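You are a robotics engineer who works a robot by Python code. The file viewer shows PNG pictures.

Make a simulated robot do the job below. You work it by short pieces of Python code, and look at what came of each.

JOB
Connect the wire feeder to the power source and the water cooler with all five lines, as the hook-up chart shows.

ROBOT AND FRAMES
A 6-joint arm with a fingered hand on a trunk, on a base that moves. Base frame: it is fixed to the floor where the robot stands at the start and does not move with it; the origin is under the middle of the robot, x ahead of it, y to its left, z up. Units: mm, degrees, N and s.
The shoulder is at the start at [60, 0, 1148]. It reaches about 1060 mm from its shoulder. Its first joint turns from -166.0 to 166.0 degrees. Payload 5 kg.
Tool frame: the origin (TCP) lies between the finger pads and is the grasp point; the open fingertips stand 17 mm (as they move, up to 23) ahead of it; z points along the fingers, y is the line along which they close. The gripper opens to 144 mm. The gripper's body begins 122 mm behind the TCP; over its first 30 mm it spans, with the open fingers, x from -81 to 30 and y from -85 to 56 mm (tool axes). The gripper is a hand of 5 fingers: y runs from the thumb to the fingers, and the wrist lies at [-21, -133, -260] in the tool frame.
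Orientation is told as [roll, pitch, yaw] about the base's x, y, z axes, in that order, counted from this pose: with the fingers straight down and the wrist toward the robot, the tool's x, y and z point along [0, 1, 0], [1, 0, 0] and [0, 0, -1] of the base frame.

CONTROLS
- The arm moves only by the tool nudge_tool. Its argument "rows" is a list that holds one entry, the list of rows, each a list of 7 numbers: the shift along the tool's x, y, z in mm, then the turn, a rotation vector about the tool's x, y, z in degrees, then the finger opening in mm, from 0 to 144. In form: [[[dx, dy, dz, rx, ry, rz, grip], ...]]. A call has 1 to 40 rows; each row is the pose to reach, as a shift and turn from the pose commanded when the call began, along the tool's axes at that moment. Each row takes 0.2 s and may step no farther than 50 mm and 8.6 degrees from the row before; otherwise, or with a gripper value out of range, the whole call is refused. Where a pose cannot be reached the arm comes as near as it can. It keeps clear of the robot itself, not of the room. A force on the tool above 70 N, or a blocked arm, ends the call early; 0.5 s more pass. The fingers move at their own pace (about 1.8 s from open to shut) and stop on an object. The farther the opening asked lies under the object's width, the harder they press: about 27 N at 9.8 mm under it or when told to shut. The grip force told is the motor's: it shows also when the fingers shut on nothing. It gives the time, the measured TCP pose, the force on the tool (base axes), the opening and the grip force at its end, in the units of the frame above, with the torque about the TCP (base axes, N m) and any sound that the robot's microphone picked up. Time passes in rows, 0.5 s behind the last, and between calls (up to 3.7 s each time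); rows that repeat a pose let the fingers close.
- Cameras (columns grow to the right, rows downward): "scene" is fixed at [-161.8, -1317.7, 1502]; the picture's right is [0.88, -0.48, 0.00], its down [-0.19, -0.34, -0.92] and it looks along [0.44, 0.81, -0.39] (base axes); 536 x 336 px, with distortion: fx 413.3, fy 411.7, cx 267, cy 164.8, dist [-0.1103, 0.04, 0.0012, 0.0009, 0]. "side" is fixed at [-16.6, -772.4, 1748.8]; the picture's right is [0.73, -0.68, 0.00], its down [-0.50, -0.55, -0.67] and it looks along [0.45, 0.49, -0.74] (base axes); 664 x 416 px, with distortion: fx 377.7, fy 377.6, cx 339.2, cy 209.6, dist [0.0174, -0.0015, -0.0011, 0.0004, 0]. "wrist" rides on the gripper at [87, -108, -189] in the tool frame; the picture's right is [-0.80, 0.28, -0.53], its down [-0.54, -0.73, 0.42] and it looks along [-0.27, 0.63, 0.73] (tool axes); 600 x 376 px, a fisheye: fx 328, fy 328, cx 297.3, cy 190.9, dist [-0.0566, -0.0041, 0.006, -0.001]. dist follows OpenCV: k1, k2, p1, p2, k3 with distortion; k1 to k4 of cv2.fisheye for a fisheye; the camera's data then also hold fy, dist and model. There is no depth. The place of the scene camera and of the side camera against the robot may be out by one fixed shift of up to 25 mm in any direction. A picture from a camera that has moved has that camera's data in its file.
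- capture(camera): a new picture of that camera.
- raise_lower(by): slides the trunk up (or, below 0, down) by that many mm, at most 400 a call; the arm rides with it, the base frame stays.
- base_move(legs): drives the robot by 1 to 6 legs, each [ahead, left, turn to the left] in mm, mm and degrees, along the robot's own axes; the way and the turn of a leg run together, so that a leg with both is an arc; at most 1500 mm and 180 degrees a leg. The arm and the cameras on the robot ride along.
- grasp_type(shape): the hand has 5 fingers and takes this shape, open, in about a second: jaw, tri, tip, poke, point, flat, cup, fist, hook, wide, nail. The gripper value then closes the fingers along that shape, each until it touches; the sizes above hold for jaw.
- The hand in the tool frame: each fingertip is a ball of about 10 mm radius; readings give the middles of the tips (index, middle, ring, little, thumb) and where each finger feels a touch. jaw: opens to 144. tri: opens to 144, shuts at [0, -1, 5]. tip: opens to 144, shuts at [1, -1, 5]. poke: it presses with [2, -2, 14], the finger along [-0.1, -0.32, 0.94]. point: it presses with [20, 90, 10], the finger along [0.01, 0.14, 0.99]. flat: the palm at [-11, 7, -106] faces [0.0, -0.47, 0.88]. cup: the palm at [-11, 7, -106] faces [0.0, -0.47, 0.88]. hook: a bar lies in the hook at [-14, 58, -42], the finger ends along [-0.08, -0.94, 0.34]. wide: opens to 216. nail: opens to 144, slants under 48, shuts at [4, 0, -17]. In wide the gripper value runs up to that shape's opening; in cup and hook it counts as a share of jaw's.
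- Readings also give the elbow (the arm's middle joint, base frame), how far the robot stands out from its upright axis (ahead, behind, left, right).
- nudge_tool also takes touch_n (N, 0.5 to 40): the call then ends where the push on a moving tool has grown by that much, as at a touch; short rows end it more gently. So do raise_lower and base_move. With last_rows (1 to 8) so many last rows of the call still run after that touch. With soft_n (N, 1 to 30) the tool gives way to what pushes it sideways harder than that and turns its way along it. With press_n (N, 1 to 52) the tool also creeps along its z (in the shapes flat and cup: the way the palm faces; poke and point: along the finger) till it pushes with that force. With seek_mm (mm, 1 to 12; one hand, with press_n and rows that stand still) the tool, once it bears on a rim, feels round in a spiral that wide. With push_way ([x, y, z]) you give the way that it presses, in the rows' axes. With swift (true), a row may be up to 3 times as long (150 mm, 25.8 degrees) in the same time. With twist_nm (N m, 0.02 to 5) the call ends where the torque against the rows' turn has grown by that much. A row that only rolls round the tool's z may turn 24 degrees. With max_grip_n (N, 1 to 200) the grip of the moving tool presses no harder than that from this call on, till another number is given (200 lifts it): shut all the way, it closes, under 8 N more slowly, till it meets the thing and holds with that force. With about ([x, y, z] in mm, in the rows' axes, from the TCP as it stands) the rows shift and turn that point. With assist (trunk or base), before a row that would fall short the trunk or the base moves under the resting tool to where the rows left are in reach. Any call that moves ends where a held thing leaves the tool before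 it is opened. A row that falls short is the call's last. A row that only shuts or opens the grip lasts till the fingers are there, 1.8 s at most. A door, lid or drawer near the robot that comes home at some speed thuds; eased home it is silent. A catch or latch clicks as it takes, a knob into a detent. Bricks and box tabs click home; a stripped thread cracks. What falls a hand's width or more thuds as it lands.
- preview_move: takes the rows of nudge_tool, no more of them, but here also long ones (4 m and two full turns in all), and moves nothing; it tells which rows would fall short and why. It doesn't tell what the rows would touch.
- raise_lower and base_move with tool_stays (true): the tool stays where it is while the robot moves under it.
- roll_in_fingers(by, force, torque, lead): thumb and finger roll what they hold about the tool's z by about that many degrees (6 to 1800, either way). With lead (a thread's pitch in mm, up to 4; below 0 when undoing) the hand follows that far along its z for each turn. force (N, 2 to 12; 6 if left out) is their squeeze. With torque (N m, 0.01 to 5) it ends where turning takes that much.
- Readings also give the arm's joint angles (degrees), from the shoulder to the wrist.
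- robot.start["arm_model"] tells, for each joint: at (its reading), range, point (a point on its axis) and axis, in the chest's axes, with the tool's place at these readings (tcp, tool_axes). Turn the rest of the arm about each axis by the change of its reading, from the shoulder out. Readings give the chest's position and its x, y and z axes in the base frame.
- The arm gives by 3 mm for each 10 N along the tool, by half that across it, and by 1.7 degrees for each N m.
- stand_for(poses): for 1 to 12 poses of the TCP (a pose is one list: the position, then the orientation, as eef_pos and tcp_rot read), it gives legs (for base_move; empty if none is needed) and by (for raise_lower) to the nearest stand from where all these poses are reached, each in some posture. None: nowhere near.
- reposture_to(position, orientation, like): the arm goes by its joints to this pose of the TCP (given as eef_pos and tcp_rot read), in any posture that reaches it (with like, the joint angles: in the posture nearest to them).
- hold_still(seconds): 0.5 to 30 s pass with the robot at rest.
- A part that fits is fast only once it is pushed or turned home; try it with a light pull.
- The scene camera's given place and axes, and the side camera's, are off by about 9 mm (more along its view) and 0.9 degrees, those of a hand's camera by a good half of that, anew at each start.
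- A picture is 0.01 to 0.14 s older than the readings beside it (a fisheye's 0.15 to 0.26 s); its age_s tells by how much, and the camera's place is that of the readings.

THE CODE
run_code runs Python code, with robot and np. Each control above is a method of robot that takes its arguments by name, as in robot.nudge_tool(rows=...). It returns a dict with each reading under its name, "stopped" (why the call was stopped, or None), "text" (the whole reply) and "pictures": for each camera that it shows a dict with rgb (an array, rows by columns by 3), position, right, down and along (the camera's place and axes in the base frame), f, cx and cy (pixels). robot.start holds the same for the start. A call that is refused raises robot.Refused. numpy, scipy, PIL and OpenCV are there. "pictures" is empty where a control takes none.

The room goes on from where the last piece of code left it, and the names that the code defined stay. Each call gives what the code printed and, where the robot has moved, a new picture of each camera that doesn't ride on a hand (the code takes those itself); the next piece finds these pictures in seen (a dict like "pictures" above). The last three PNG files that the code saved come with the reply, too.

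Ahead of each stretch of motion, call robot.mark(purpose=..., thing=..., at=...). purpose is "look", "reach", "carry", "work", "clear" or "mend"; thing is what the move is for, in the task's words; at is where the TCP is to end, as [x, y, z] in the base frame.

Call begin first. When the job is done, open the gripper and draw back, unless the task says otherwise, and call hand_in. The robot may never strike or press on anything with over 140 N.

Request:
begin()

```text
The code runs in /workdir/runs/start0.
time_s: 0.0
eef_pos: [-12.3, -460.4, 1241.9]
tcp_rot: [-0.1, -0.1, -0.1]
ft_force: [0.0, 0.9, 0.5]
moment: [-0.02, 0.02, 0.01]
grip_width: 144.0
grasp_force: 0.1
shape: jaw
fingertips: [[9.6, 81.2, 5.2], [-15.6, 81.9, 5.8], [-40.0, 82.5, -0.2], [-60.9, 80.5, -25.8], [0.2, -83.3, 2.6]]
joint angles: [113.2, 11.9, 0.0, 81.2, -10.2, 126.2, -155.2]
elbow: [16.2, -102.1, 1487.2]
trunk travel left (down, up): [-557.0, 33.0]
robot x, y, heading: [0.7, 2.4, -0.0]
stands out: [319.0, 319.0, 319.0, 550.0]
chest position: [-1.2, -0.7, 1147.7]
chest axes: [[1.0, 0.0, 0.0008], [0.0, 1.0, 0.0009], [-0.0008, -0.0009, 1.0]]
at 0 s; pictures: scene, side
```

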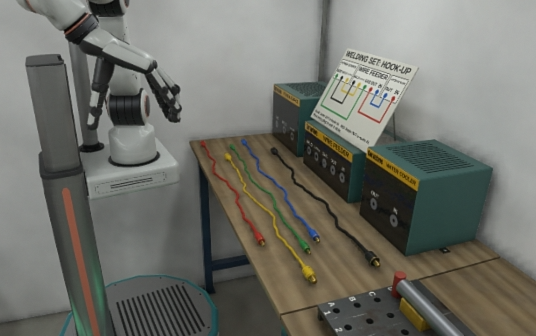

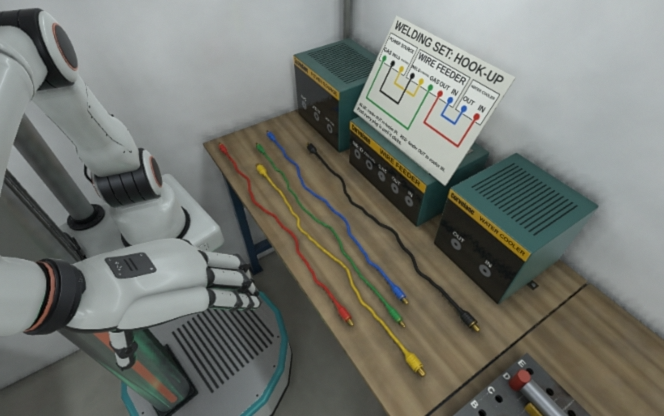

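```python
import json, os
from PIL import Image
print(os.getcwd(), os.listdir('.'))
for k,v in robot.start.items():
    if k!='pictures': print(k, v)
for k,p in robot.start['pictures'].items():
    print(k, {a:(b if a!='rgb' else b.shape) for a,b in p.items()})
P=robot.start['pictures']
Image.fromarray(P['side']['rgb']).resize((664*3,416*3),Image.LANCZOS).save('side3.png')
Image.fromarray(P['scene']['rgb']).resize((536*3,336*3),Image.LANCZOS).save('scene3.png')
w=robot.capture(camera='wrist')
print({k:v for k,v in w.items() if k!='pictures'})
p=w['pictures']['wrist']; print({a:(b if a!='rgb' else b.shape) for a,b in p.items()})
Image.fromarray(p['rgb']).resize((1200,752),Image.LANCZOS).save('w.png')
```

```text
/workdir/runs/start0 ['now.json', '.link', '.new', '.mark', '.shown', 'printed.txt', 'pics']
stopped None
text time_s: 0.0
eef_pos: [-12.3, -460.4, 1241.9]
tcp_rot: [-0.1, -0.1, -0.1]
ft_force: [0.0, 0.9, 0.5]
moment: [-0.02, 0.02, 0.01]
grip_width: 144.0
grasp_force: 0.1
shape: jaw
fingertips: [[9.6, 81.2, 5.2], [-15.6, 81.9, 5.8], [-40.0, 82.5, -0.2], [-60.9, 80.5, -25.8], [0.2, -83.3, 2.6]]
joint angles: [113.2, 11.9, 0.0, 81.2, -10.2, 126.2, -155.2]
elbow: [16.2, -102.1, 1487.2]
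trunk travel left (down, up): [-557.0, 33.0]
robot x, y, heading: [0.7, 2.4, -0.0]
stands out: [319.0, 319.0, 319.0, 550.0]
chest position: [-1.2, -0.7, 1147.7]
chest axes: [[1.0, 0.0, 0.0008], [0.0, 1.0, 0.0009], [-0.0008, -0.0009, 1.0]]
time_s 0.0
eef_pos [-12.3, -460.4, 1241.9]
tcp_rot [-0.1, -0.1, -0.1]
ft_force [0.0, 0.9, 0.5]
moment [-0.02, 0.02, 0.01]
grip_width 144.0
grasp_force 0.1
shape jaw
fingertips [[9.6, 81.2, 5.2], [-15.6, 81.9, 5.8], [-40.0, 82.5, -0.2], [-60.9, 80.5, -25.8], [0.2, -83.3, 2.6]]
joint angles [113.2, 11.9, 0.0, 81.2, -10.2, 126.2, -155.2]
elbow [16.2, -102.1, 1487.2]
trunk travel left (down, up) [-557.0, 33.0]
robot x, y, heading [0.7, 2.4, -0.0]
stands out [319.0, 319.0, 319.0, 550.0]
chest position [-1.2, -0.7, 1147.7]
chest axes [[1.0, 0.0, 0.0008], [0.0, 1.0, 0.0009], [-0.0008, -0.0009, 1.0]]
arm_model {'at': [113.21, 11.9, 0.0, 81.22, -10.22, 126.17, -155.24], 'range': [[-164.0, 164.0], [-84.0, 118.0], [0.0, 0.0], [2.0, 147.0], [-164.0, 164.0], [-164.0, 164.0], [-172.0, 172.0]], 'point': [[60.8, 0.9, -171.4], [60.9, 1.0, 0.2], [52.4, -19.0, 104.1], [17.3, -100.9, 338.4], [-35.1, -223.3, 370.5], [-145.0, -479.4, 355.6], [-102.9, -479.5, 299.7]], 'axis': [[-0.0008, -0.0009, -1.0], [0.919, -0.3942, -0.0004], [0.0, 0.0, 0.0], [0.919, -0.3942, -0.0004], [-0.3936, -0.9177, -0.0533], [0.5895, -0.7874, -0.1804], [0.6014, -0.0019, -0.799]], 'slides': [False, False, False, False, False, False, False], 'tcp': [-11.7, -458.6, 95.3], 'tool_axes': [[0.0014, 1.0, -0.0014], [1.0, -0.0014, -0.0006], [-0.0006, -0.0014, -1.0]]}
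scene {'position': array([ -161.8, -1317.7,  1502. ]), 'right': array([ 0.8766, -0.4813,  0.    ]), 'down': array([-0.1875, -0.3415, -0.921 ]), 'along': array([ 0.4433,  0.8073, -0.3896]), 'f': 413.3, 'cx': 267.0, 'cy': 164.8, 'fy': 411.7, 'dist': array([-0.1103,  0.04  ,  0.0012,  0.0009,  0.    ]), 'model': 'radial', 'age_s': 0.071, 'rgb': (336, 536, 3)}
wrist {'position': array([-122.2, -373.4, 1431. ]), 'right': array([ 0.2825, -0.797 ,  0.5338]), 'down': array([-0.7263, -0.5413, -0.4237]), 'along': array([ 0.6266, -0.268 , -0.7318]), 'f': 328.0, 'cx': 297.3, 'cy': 190.9, 'fy': 328.0, 'dist': array([-0.0566, -0.0041,  0.006 , -0.001 ]), 'model': 'fisheye', 'age_s': 0.228, 'rgb': (376, 600, 3)}
side {'position': array([ -16.6, -772.4, 1748.8]), 'right': array([ 0.7348, -0.6783,  0.    ]), 'down': array([-0.5045, -0.5465, -0.6684]), 'along': array([ 0.4534,  0.4911, -0.7438]), 'f': 377.7, 'cx': 339.2, 'cy': 209.6, 'fy': 377.6, 'dist': array([ 0.0174, -0.0015, -0.0011,  0.0004,  0.    ]), 'model': 'radial', 'age_s': 0.095, 'rgb': (416, 664, 3)}
{'stopped': None, 'text': 'taken', 'taken': ''}
{'position': array([-122.2, -373.4, 1431. ]), 'right': array([ 0.2825, -0.797 ,  0.5338]), 'down': array([-0.7263, -0.5413, -0.4237]), 'along': array([ 0.6266, -0.268 , -0.7318]), 'f': 328.0, 'cx': 297.3, 'cy': 190.9, 'fy': 328.0, 'dist': array([-0.0566, -0.0041,  0.006 , -0.001 ]), 'model': 'fisheye', 'age_s': 0.228, 'rgb': (376, 600, 3)}
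at 0 s; pictures: side3.png, scene3.png, w.png
```

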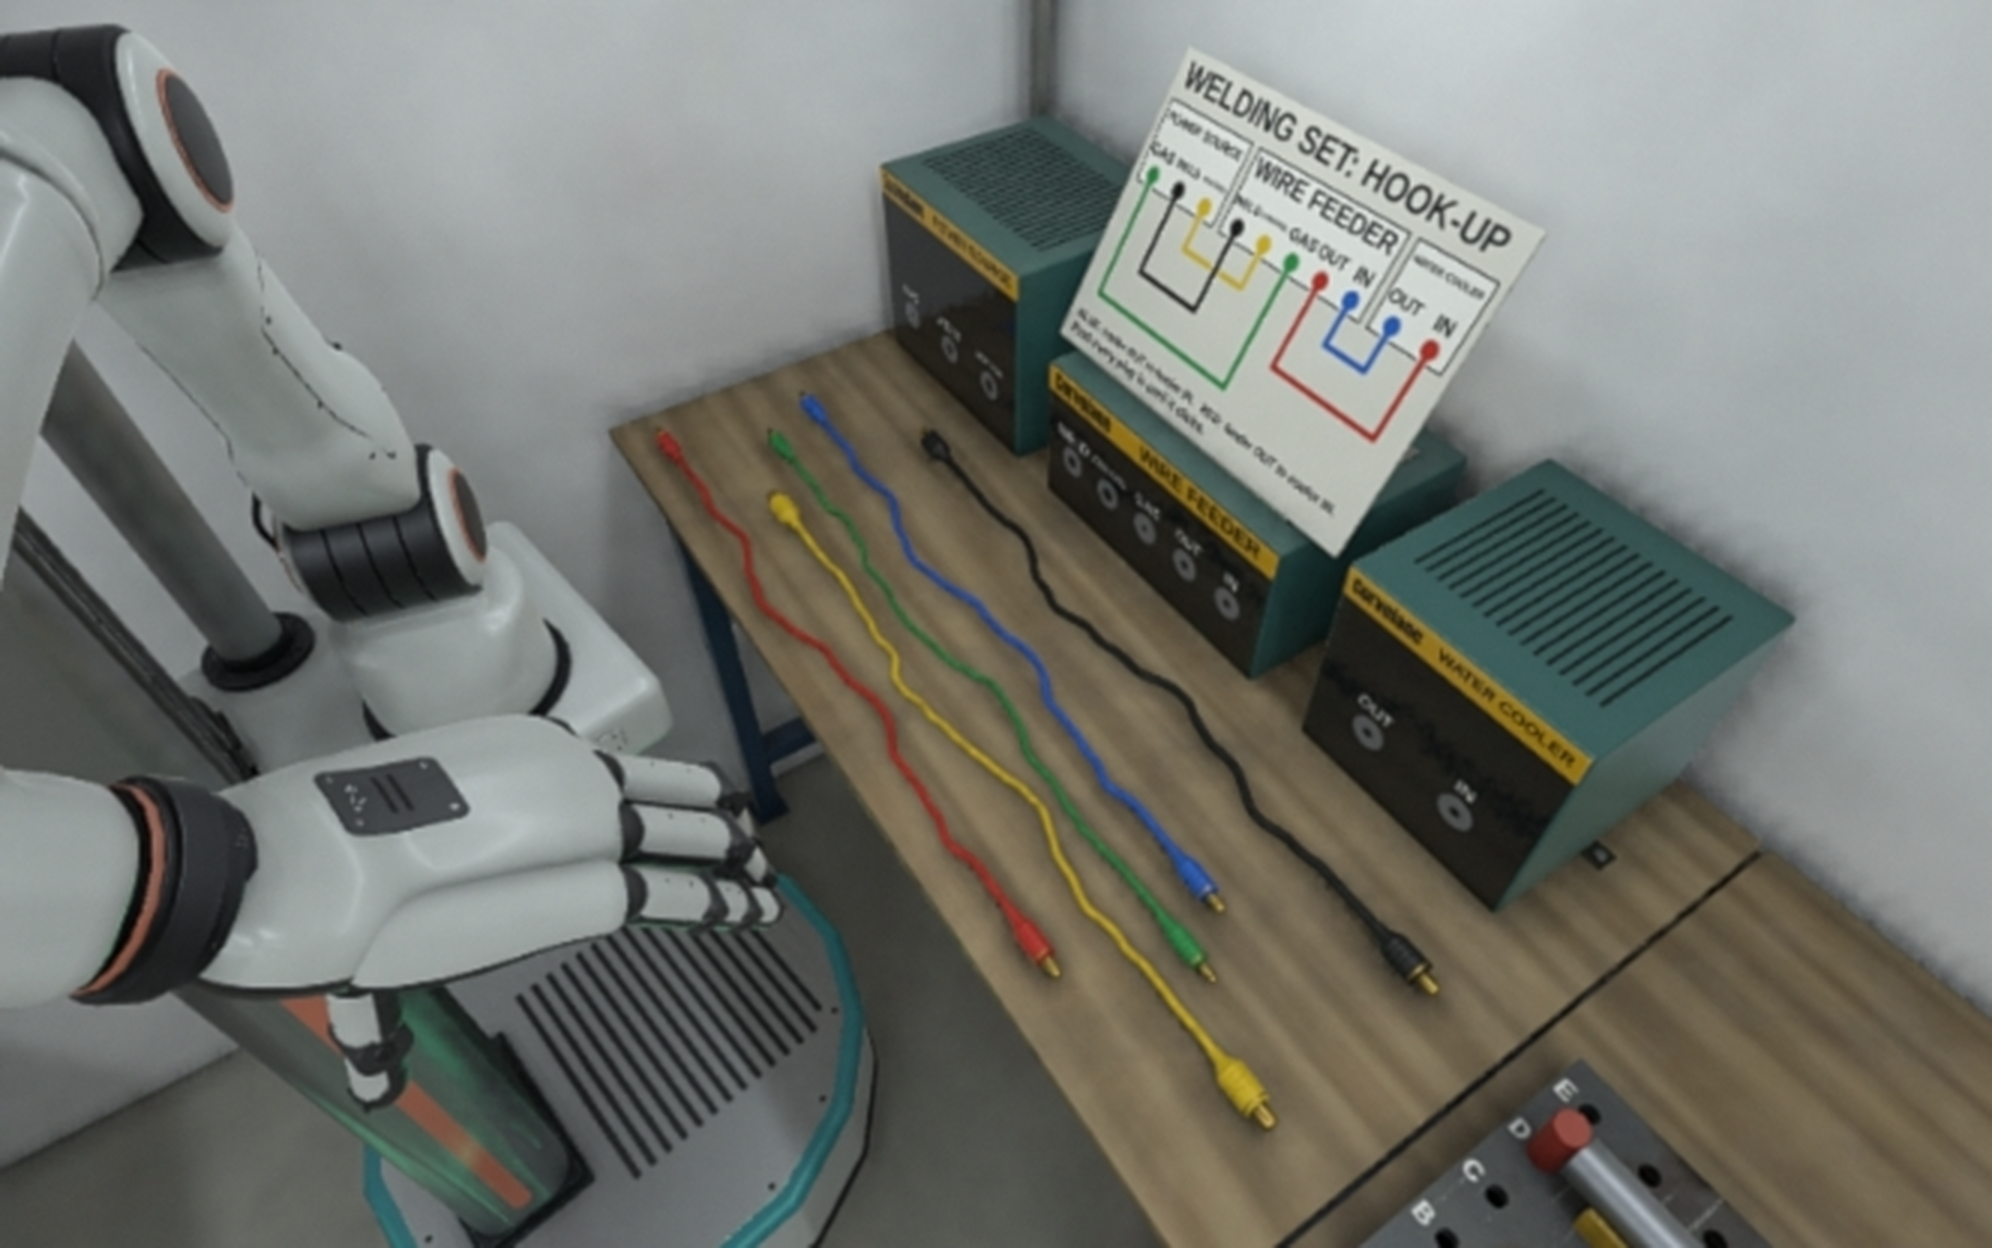

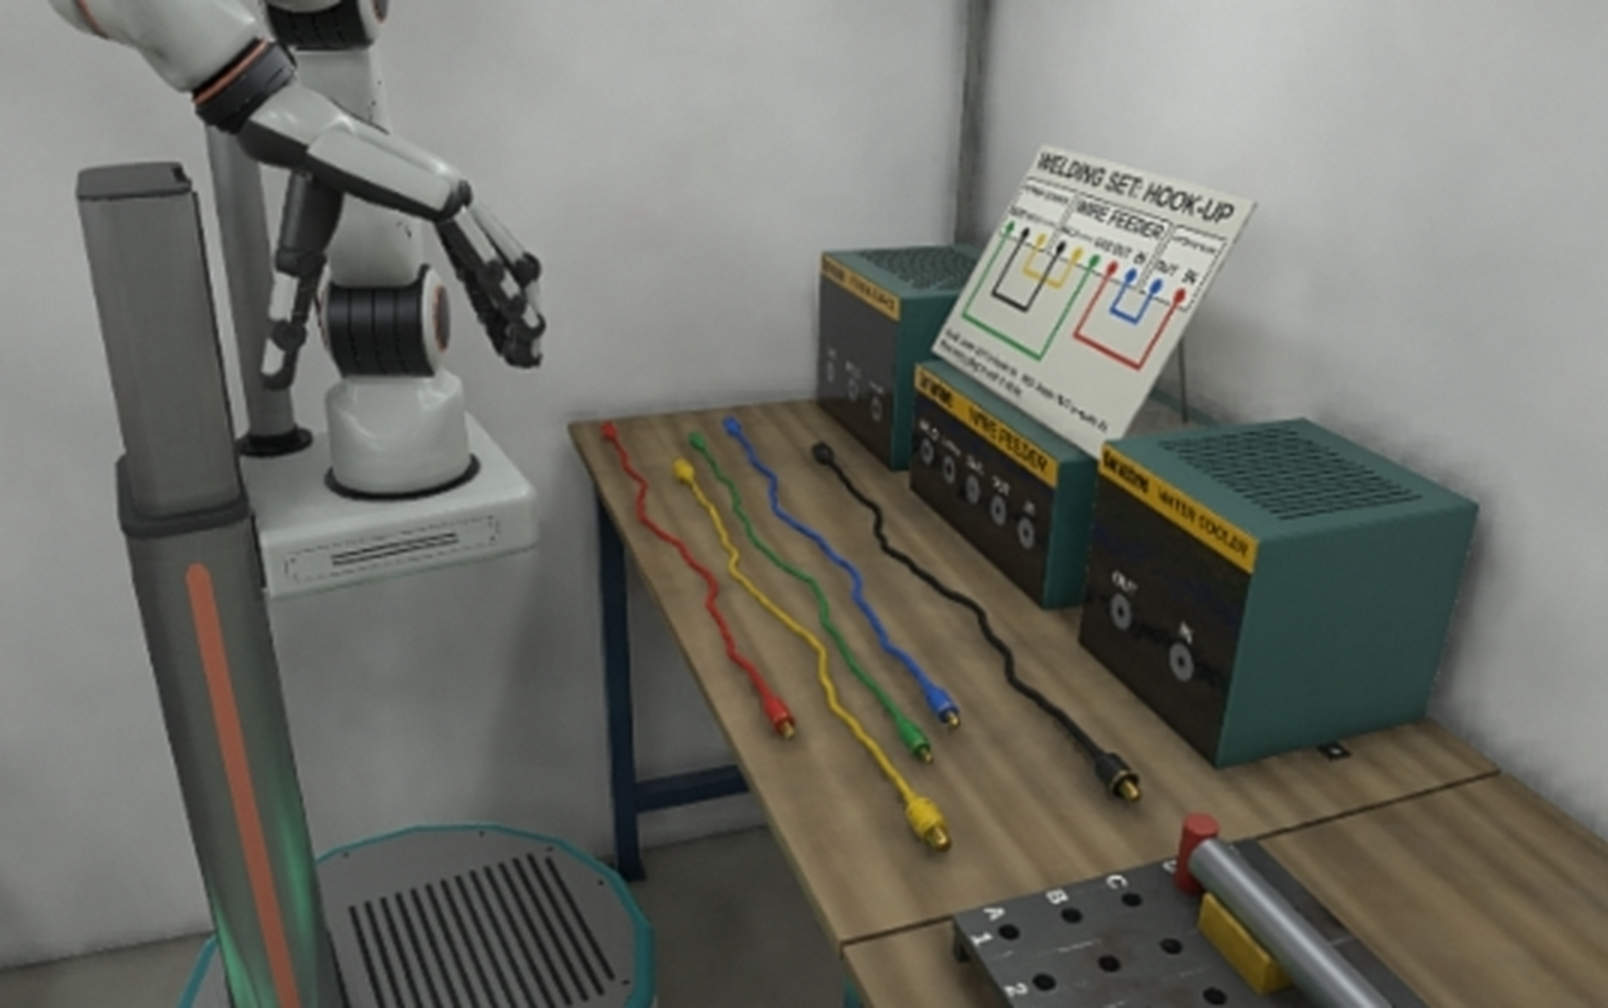

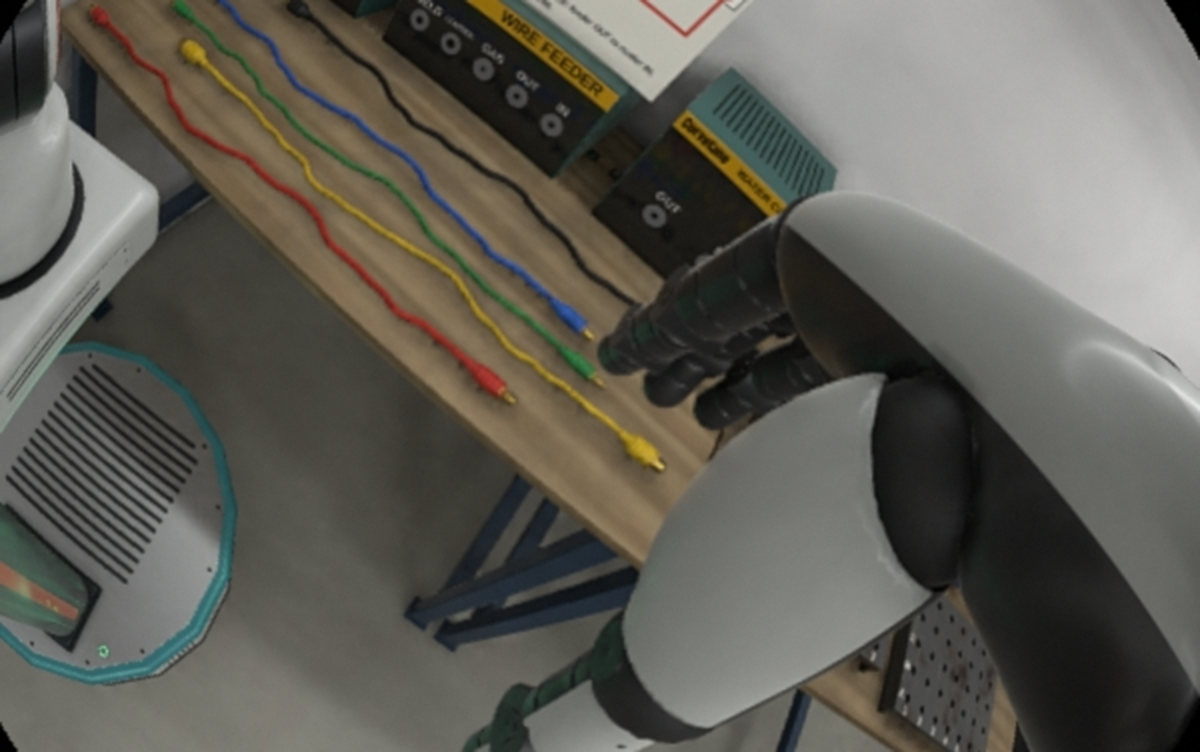

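```python
import cv2
from scipy.spatial.transform import Rotation as Rot
np.set_printoptions(precision=2,suppress=True,linewidth=160)
def cap(cam,n=1):
    acc=None
    for i in range(n):
        p=robot.capture(camera=cam)['pictures'][cam]
        acc=p['rgb'].astype(float) if acc is None else acc+p['rgb']
    p=dict(p); p['rgb']=(acc/n).round().astype(np.uint8); return p
def crop(p,x0,y0,x1,y1,s,name=None,grid=True,gamma=1.0,step=10):
    im=p['rgb'] if isinstance(p,dict) else p
    M=np.array([[s,0,-(x0-0.5)*s-0.5],[0,s,-(y0-0.5)*s-0.5]],float)
    o=cv2.warpAffine(im,M,(int((x1-x0)*s),int((y1-y0)*s)),flags=cv2.INTER_CUBIC)
    if gamma!=1: o=(255*(o/255.)**gamma).astype(np.uint8)
    o=np.ascontiguousarray(o)
    if grid:
        for x in range(int(np.ceil(x0/step))*step,int(x1),step):
            u=int((x-x0+0.5)*s); cv2.line(o,(u,0),(u,8),(255,255,0),1); cv2.putText(o,str(x),(u-12,20),0,0.4,(255,255,0),1)
        for y in range(int(np.ceil(y0/step))*step,int(y1),step):
            v=int((y-y0+0.5)*s); cv2.line(o,(0,v),(8,v),(255,255,0),1); cv2.putText(o,str(y),(10,v+4),0,0.4,(255,255,0),1)
    if name: Image.fromarray(o).save(name)
    return o
S0=cap('side',12); C0=cap('scene',12); W0=cap('wrist',12)
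crop(S0,345,10,525,195,7,'a.png',grid=False)
crop(S0,285,70,515,290,6,'b.png',gamma=0.7)
crop(C0,265,100,425,245,9,'c.png',gamma=0.7)
```

```text
at 0 s; pictures: a.png, b.png, c.png
```

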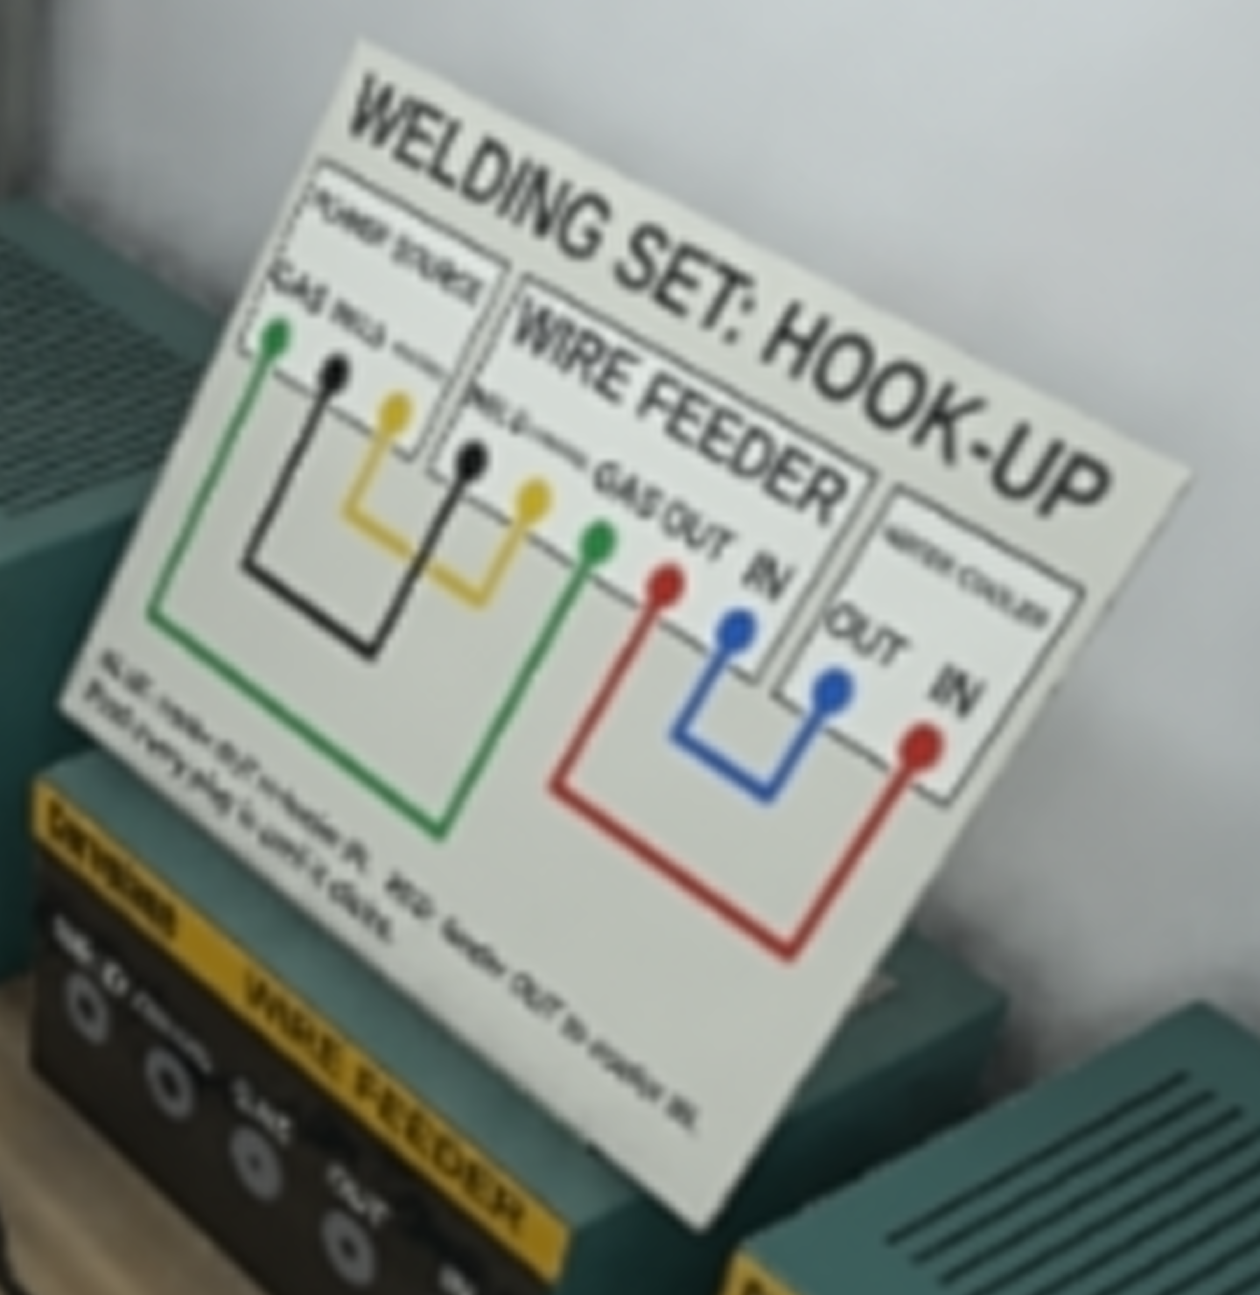

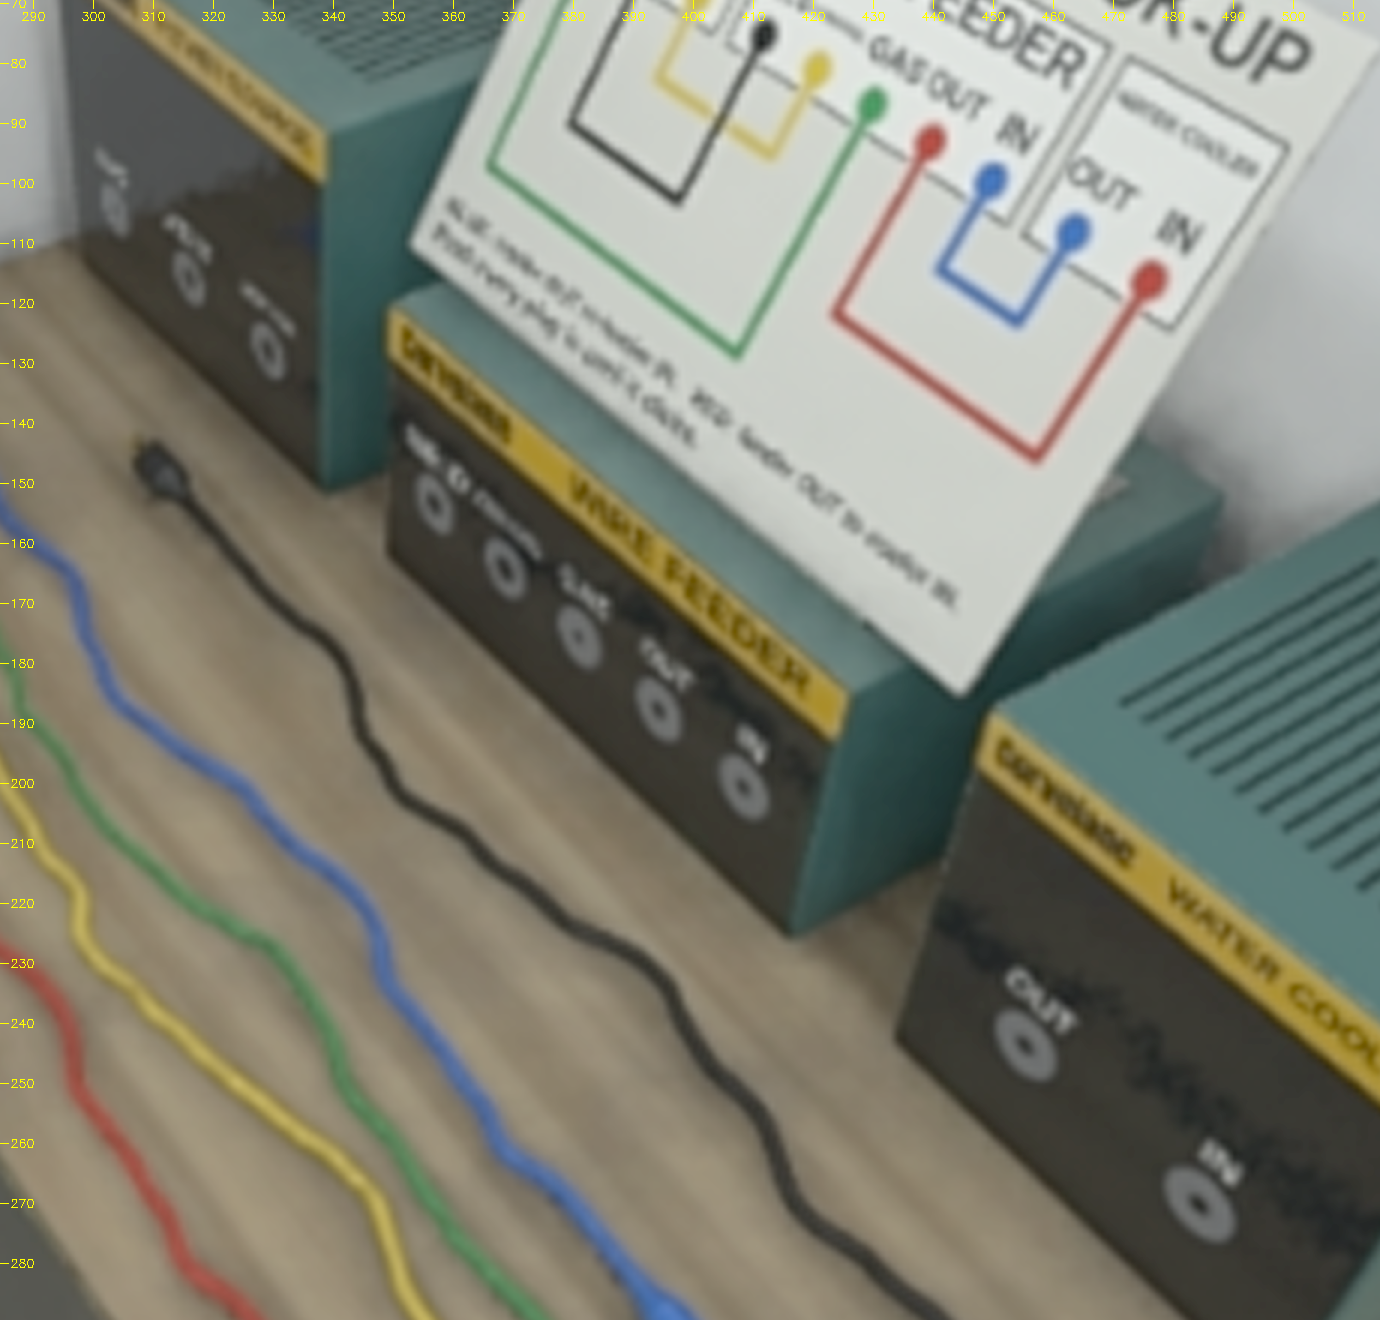

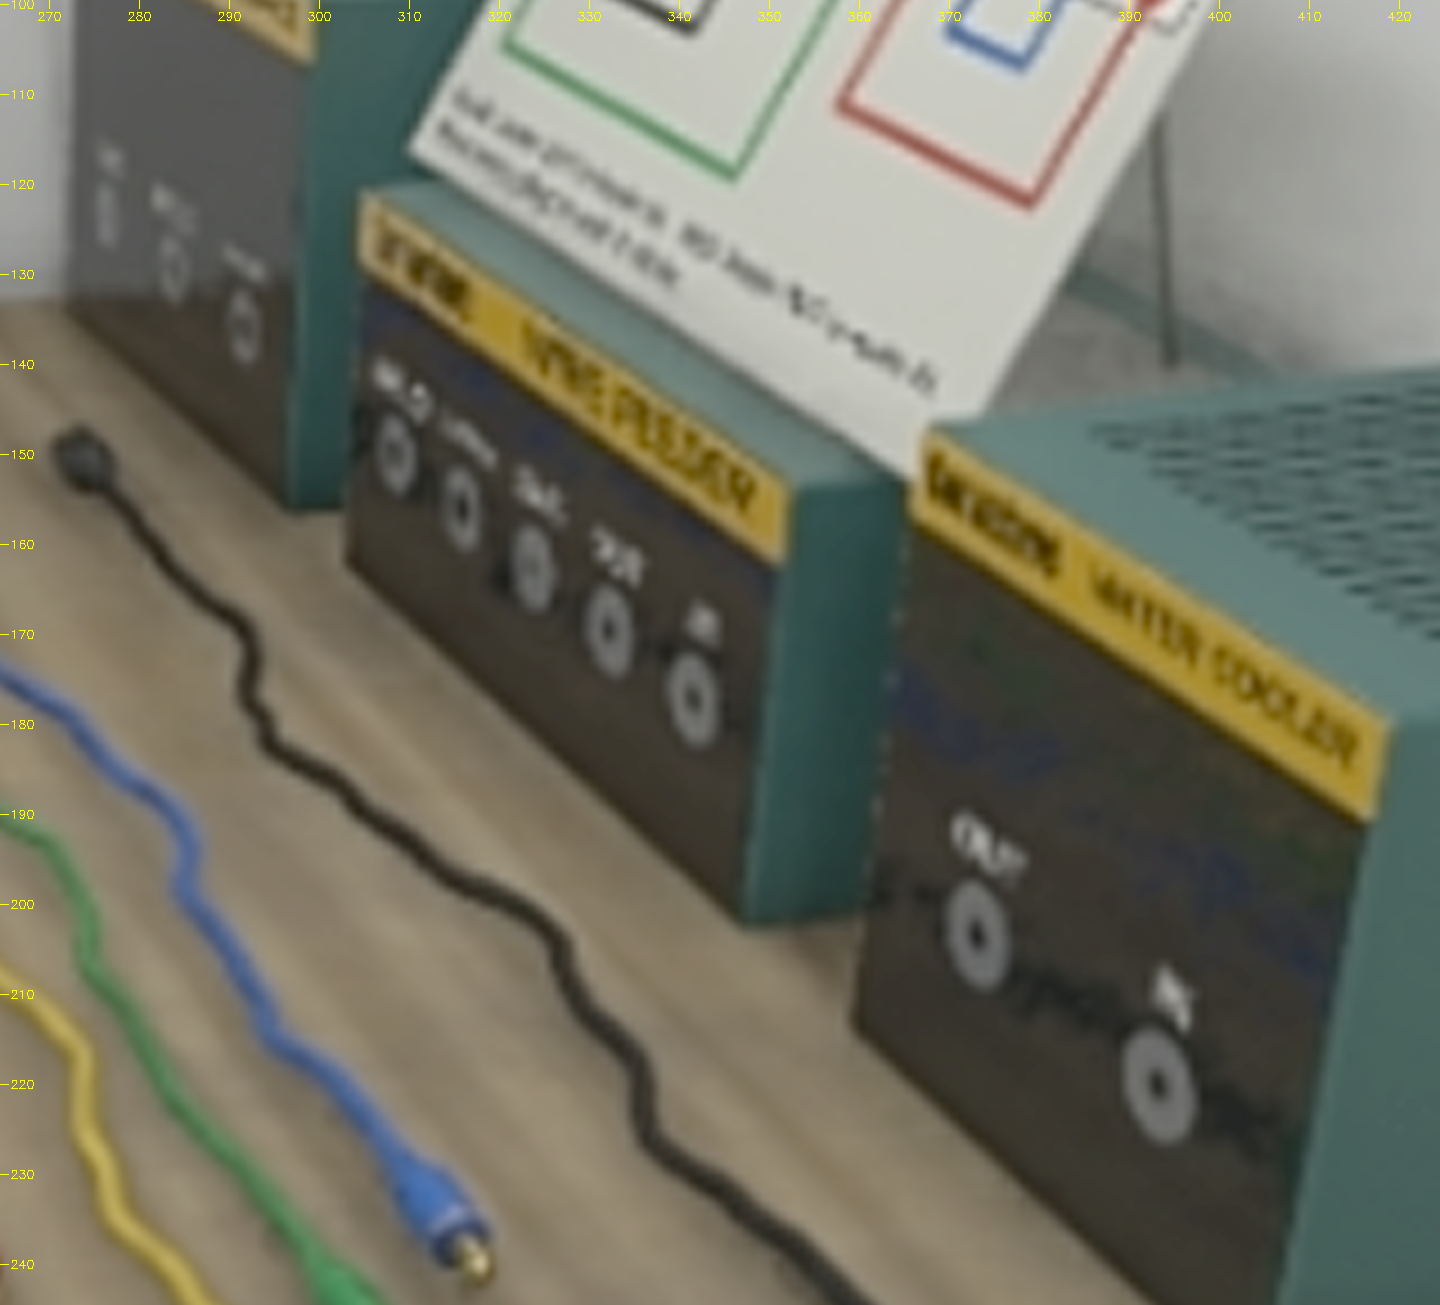

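```python
crop(S0,325,275,495,390,8,'a.png',gamma=0.8)
crop(S0,195,105,335,195,9,'b.png',gamma=0.8)
crop(W0,20,0,420,260,4,'c.png',gamma=0.7,step=20)
```

```text
at 0 s; pictures: a.png, b.png, c.png
```

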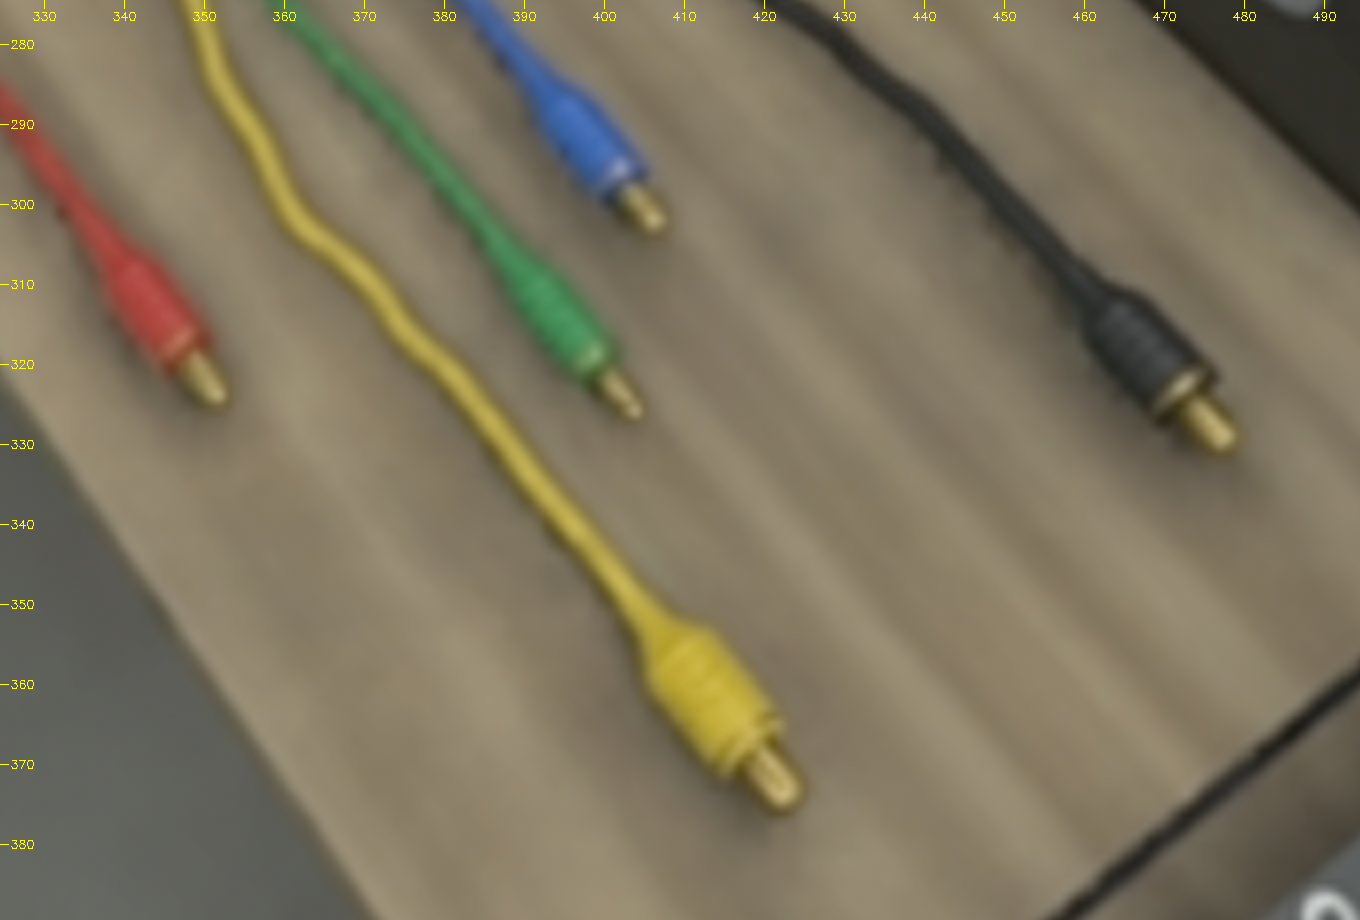

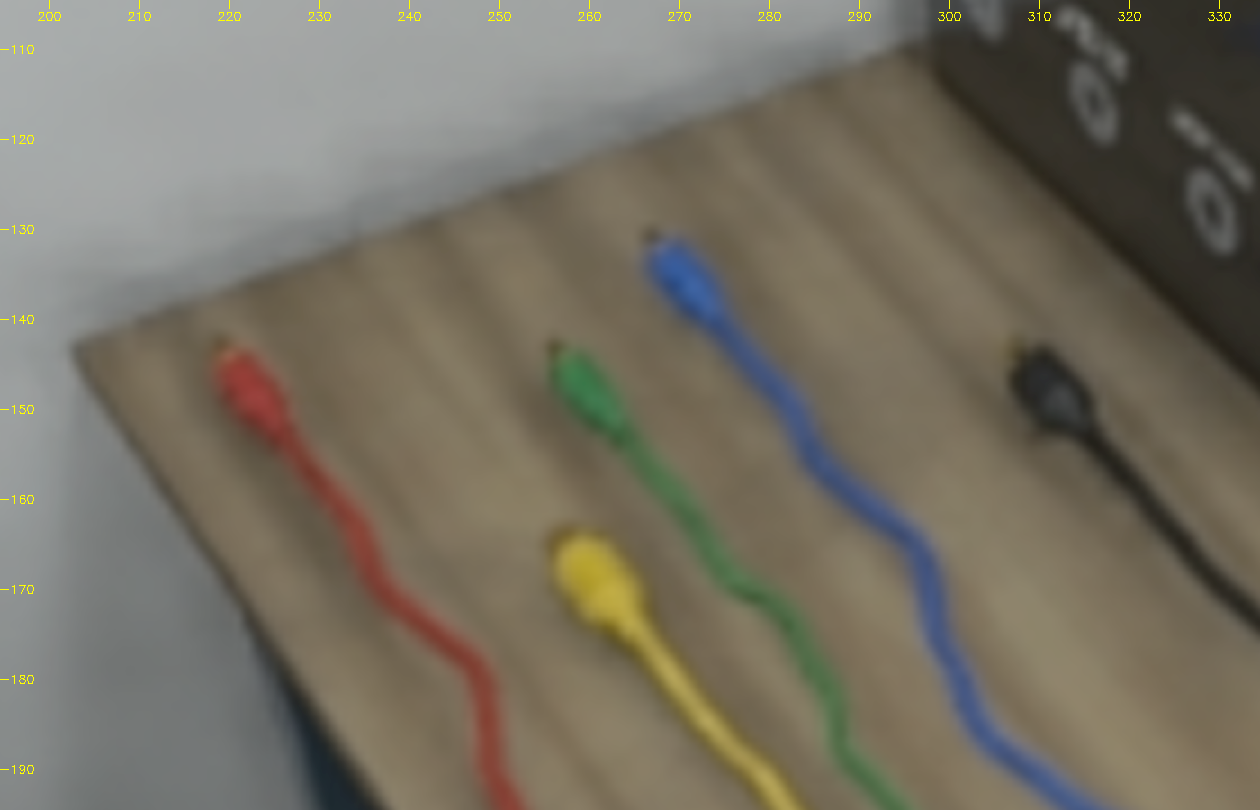

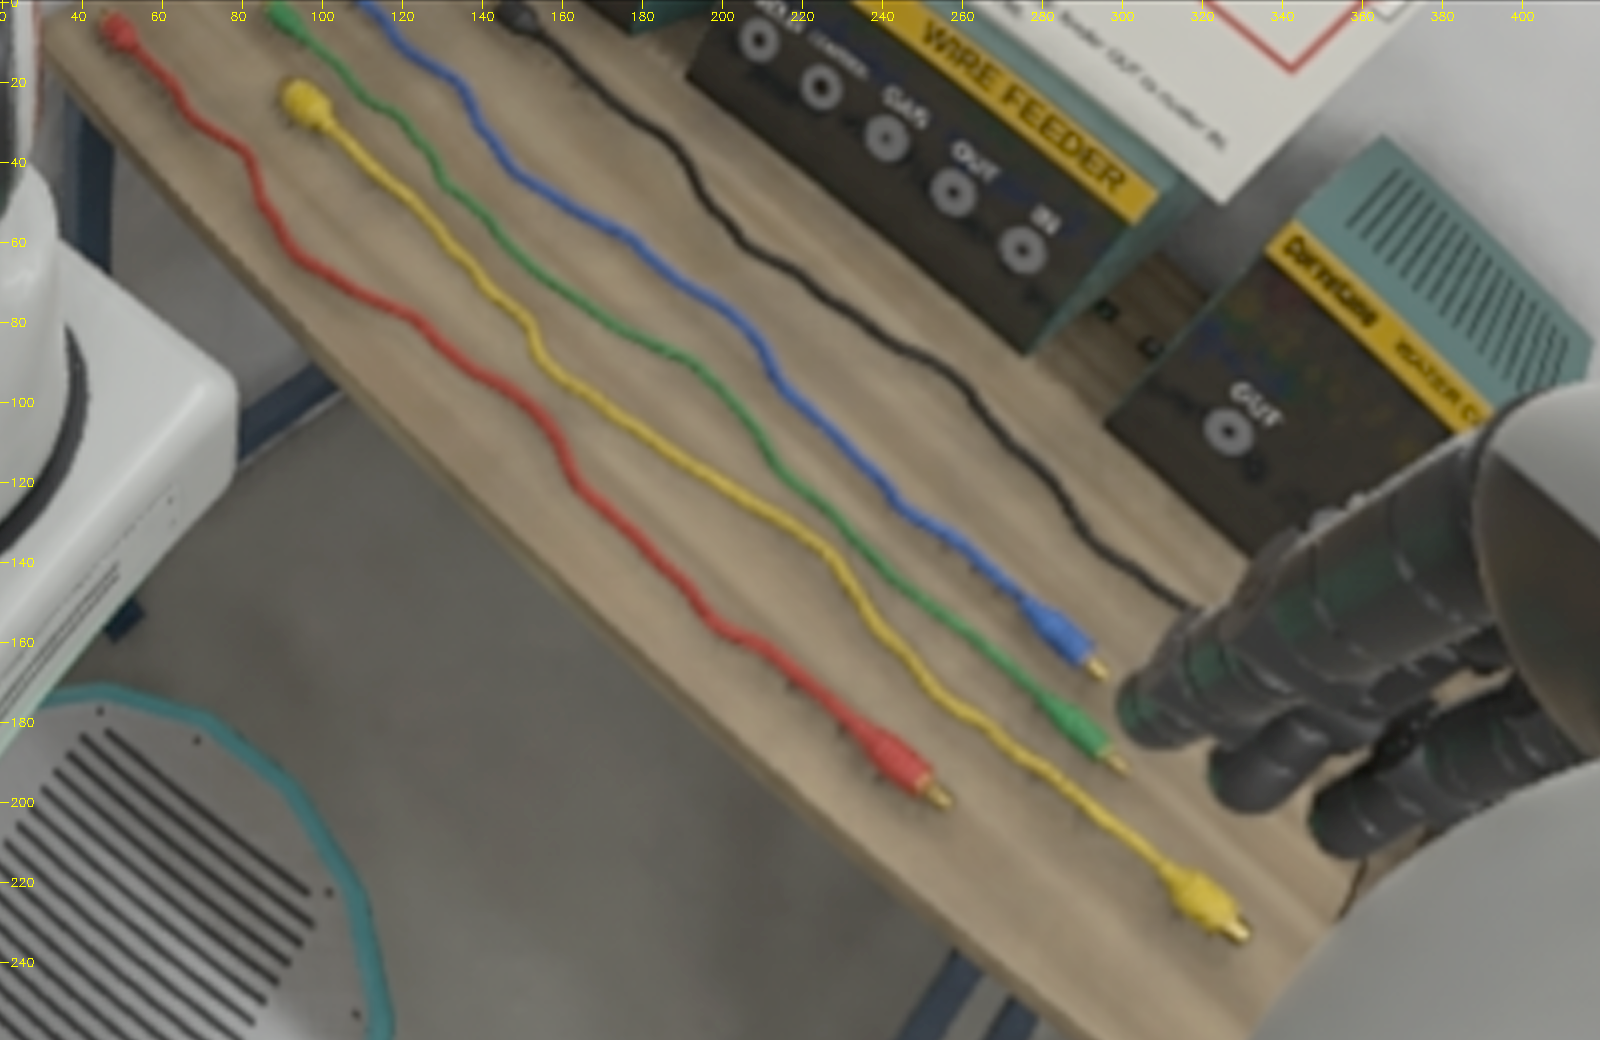

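```python
crop(C0,245,215,425,325,8,'a.png',gamma=0.8)
crop(C0,180,120,310,180,11,'b.png',gamma=0.8)
crop(S0,420,150,610,330,7,'c.png',gamma=0.7)
```

```text
at 0 s; pictures: a.png, b.png, c.png
```

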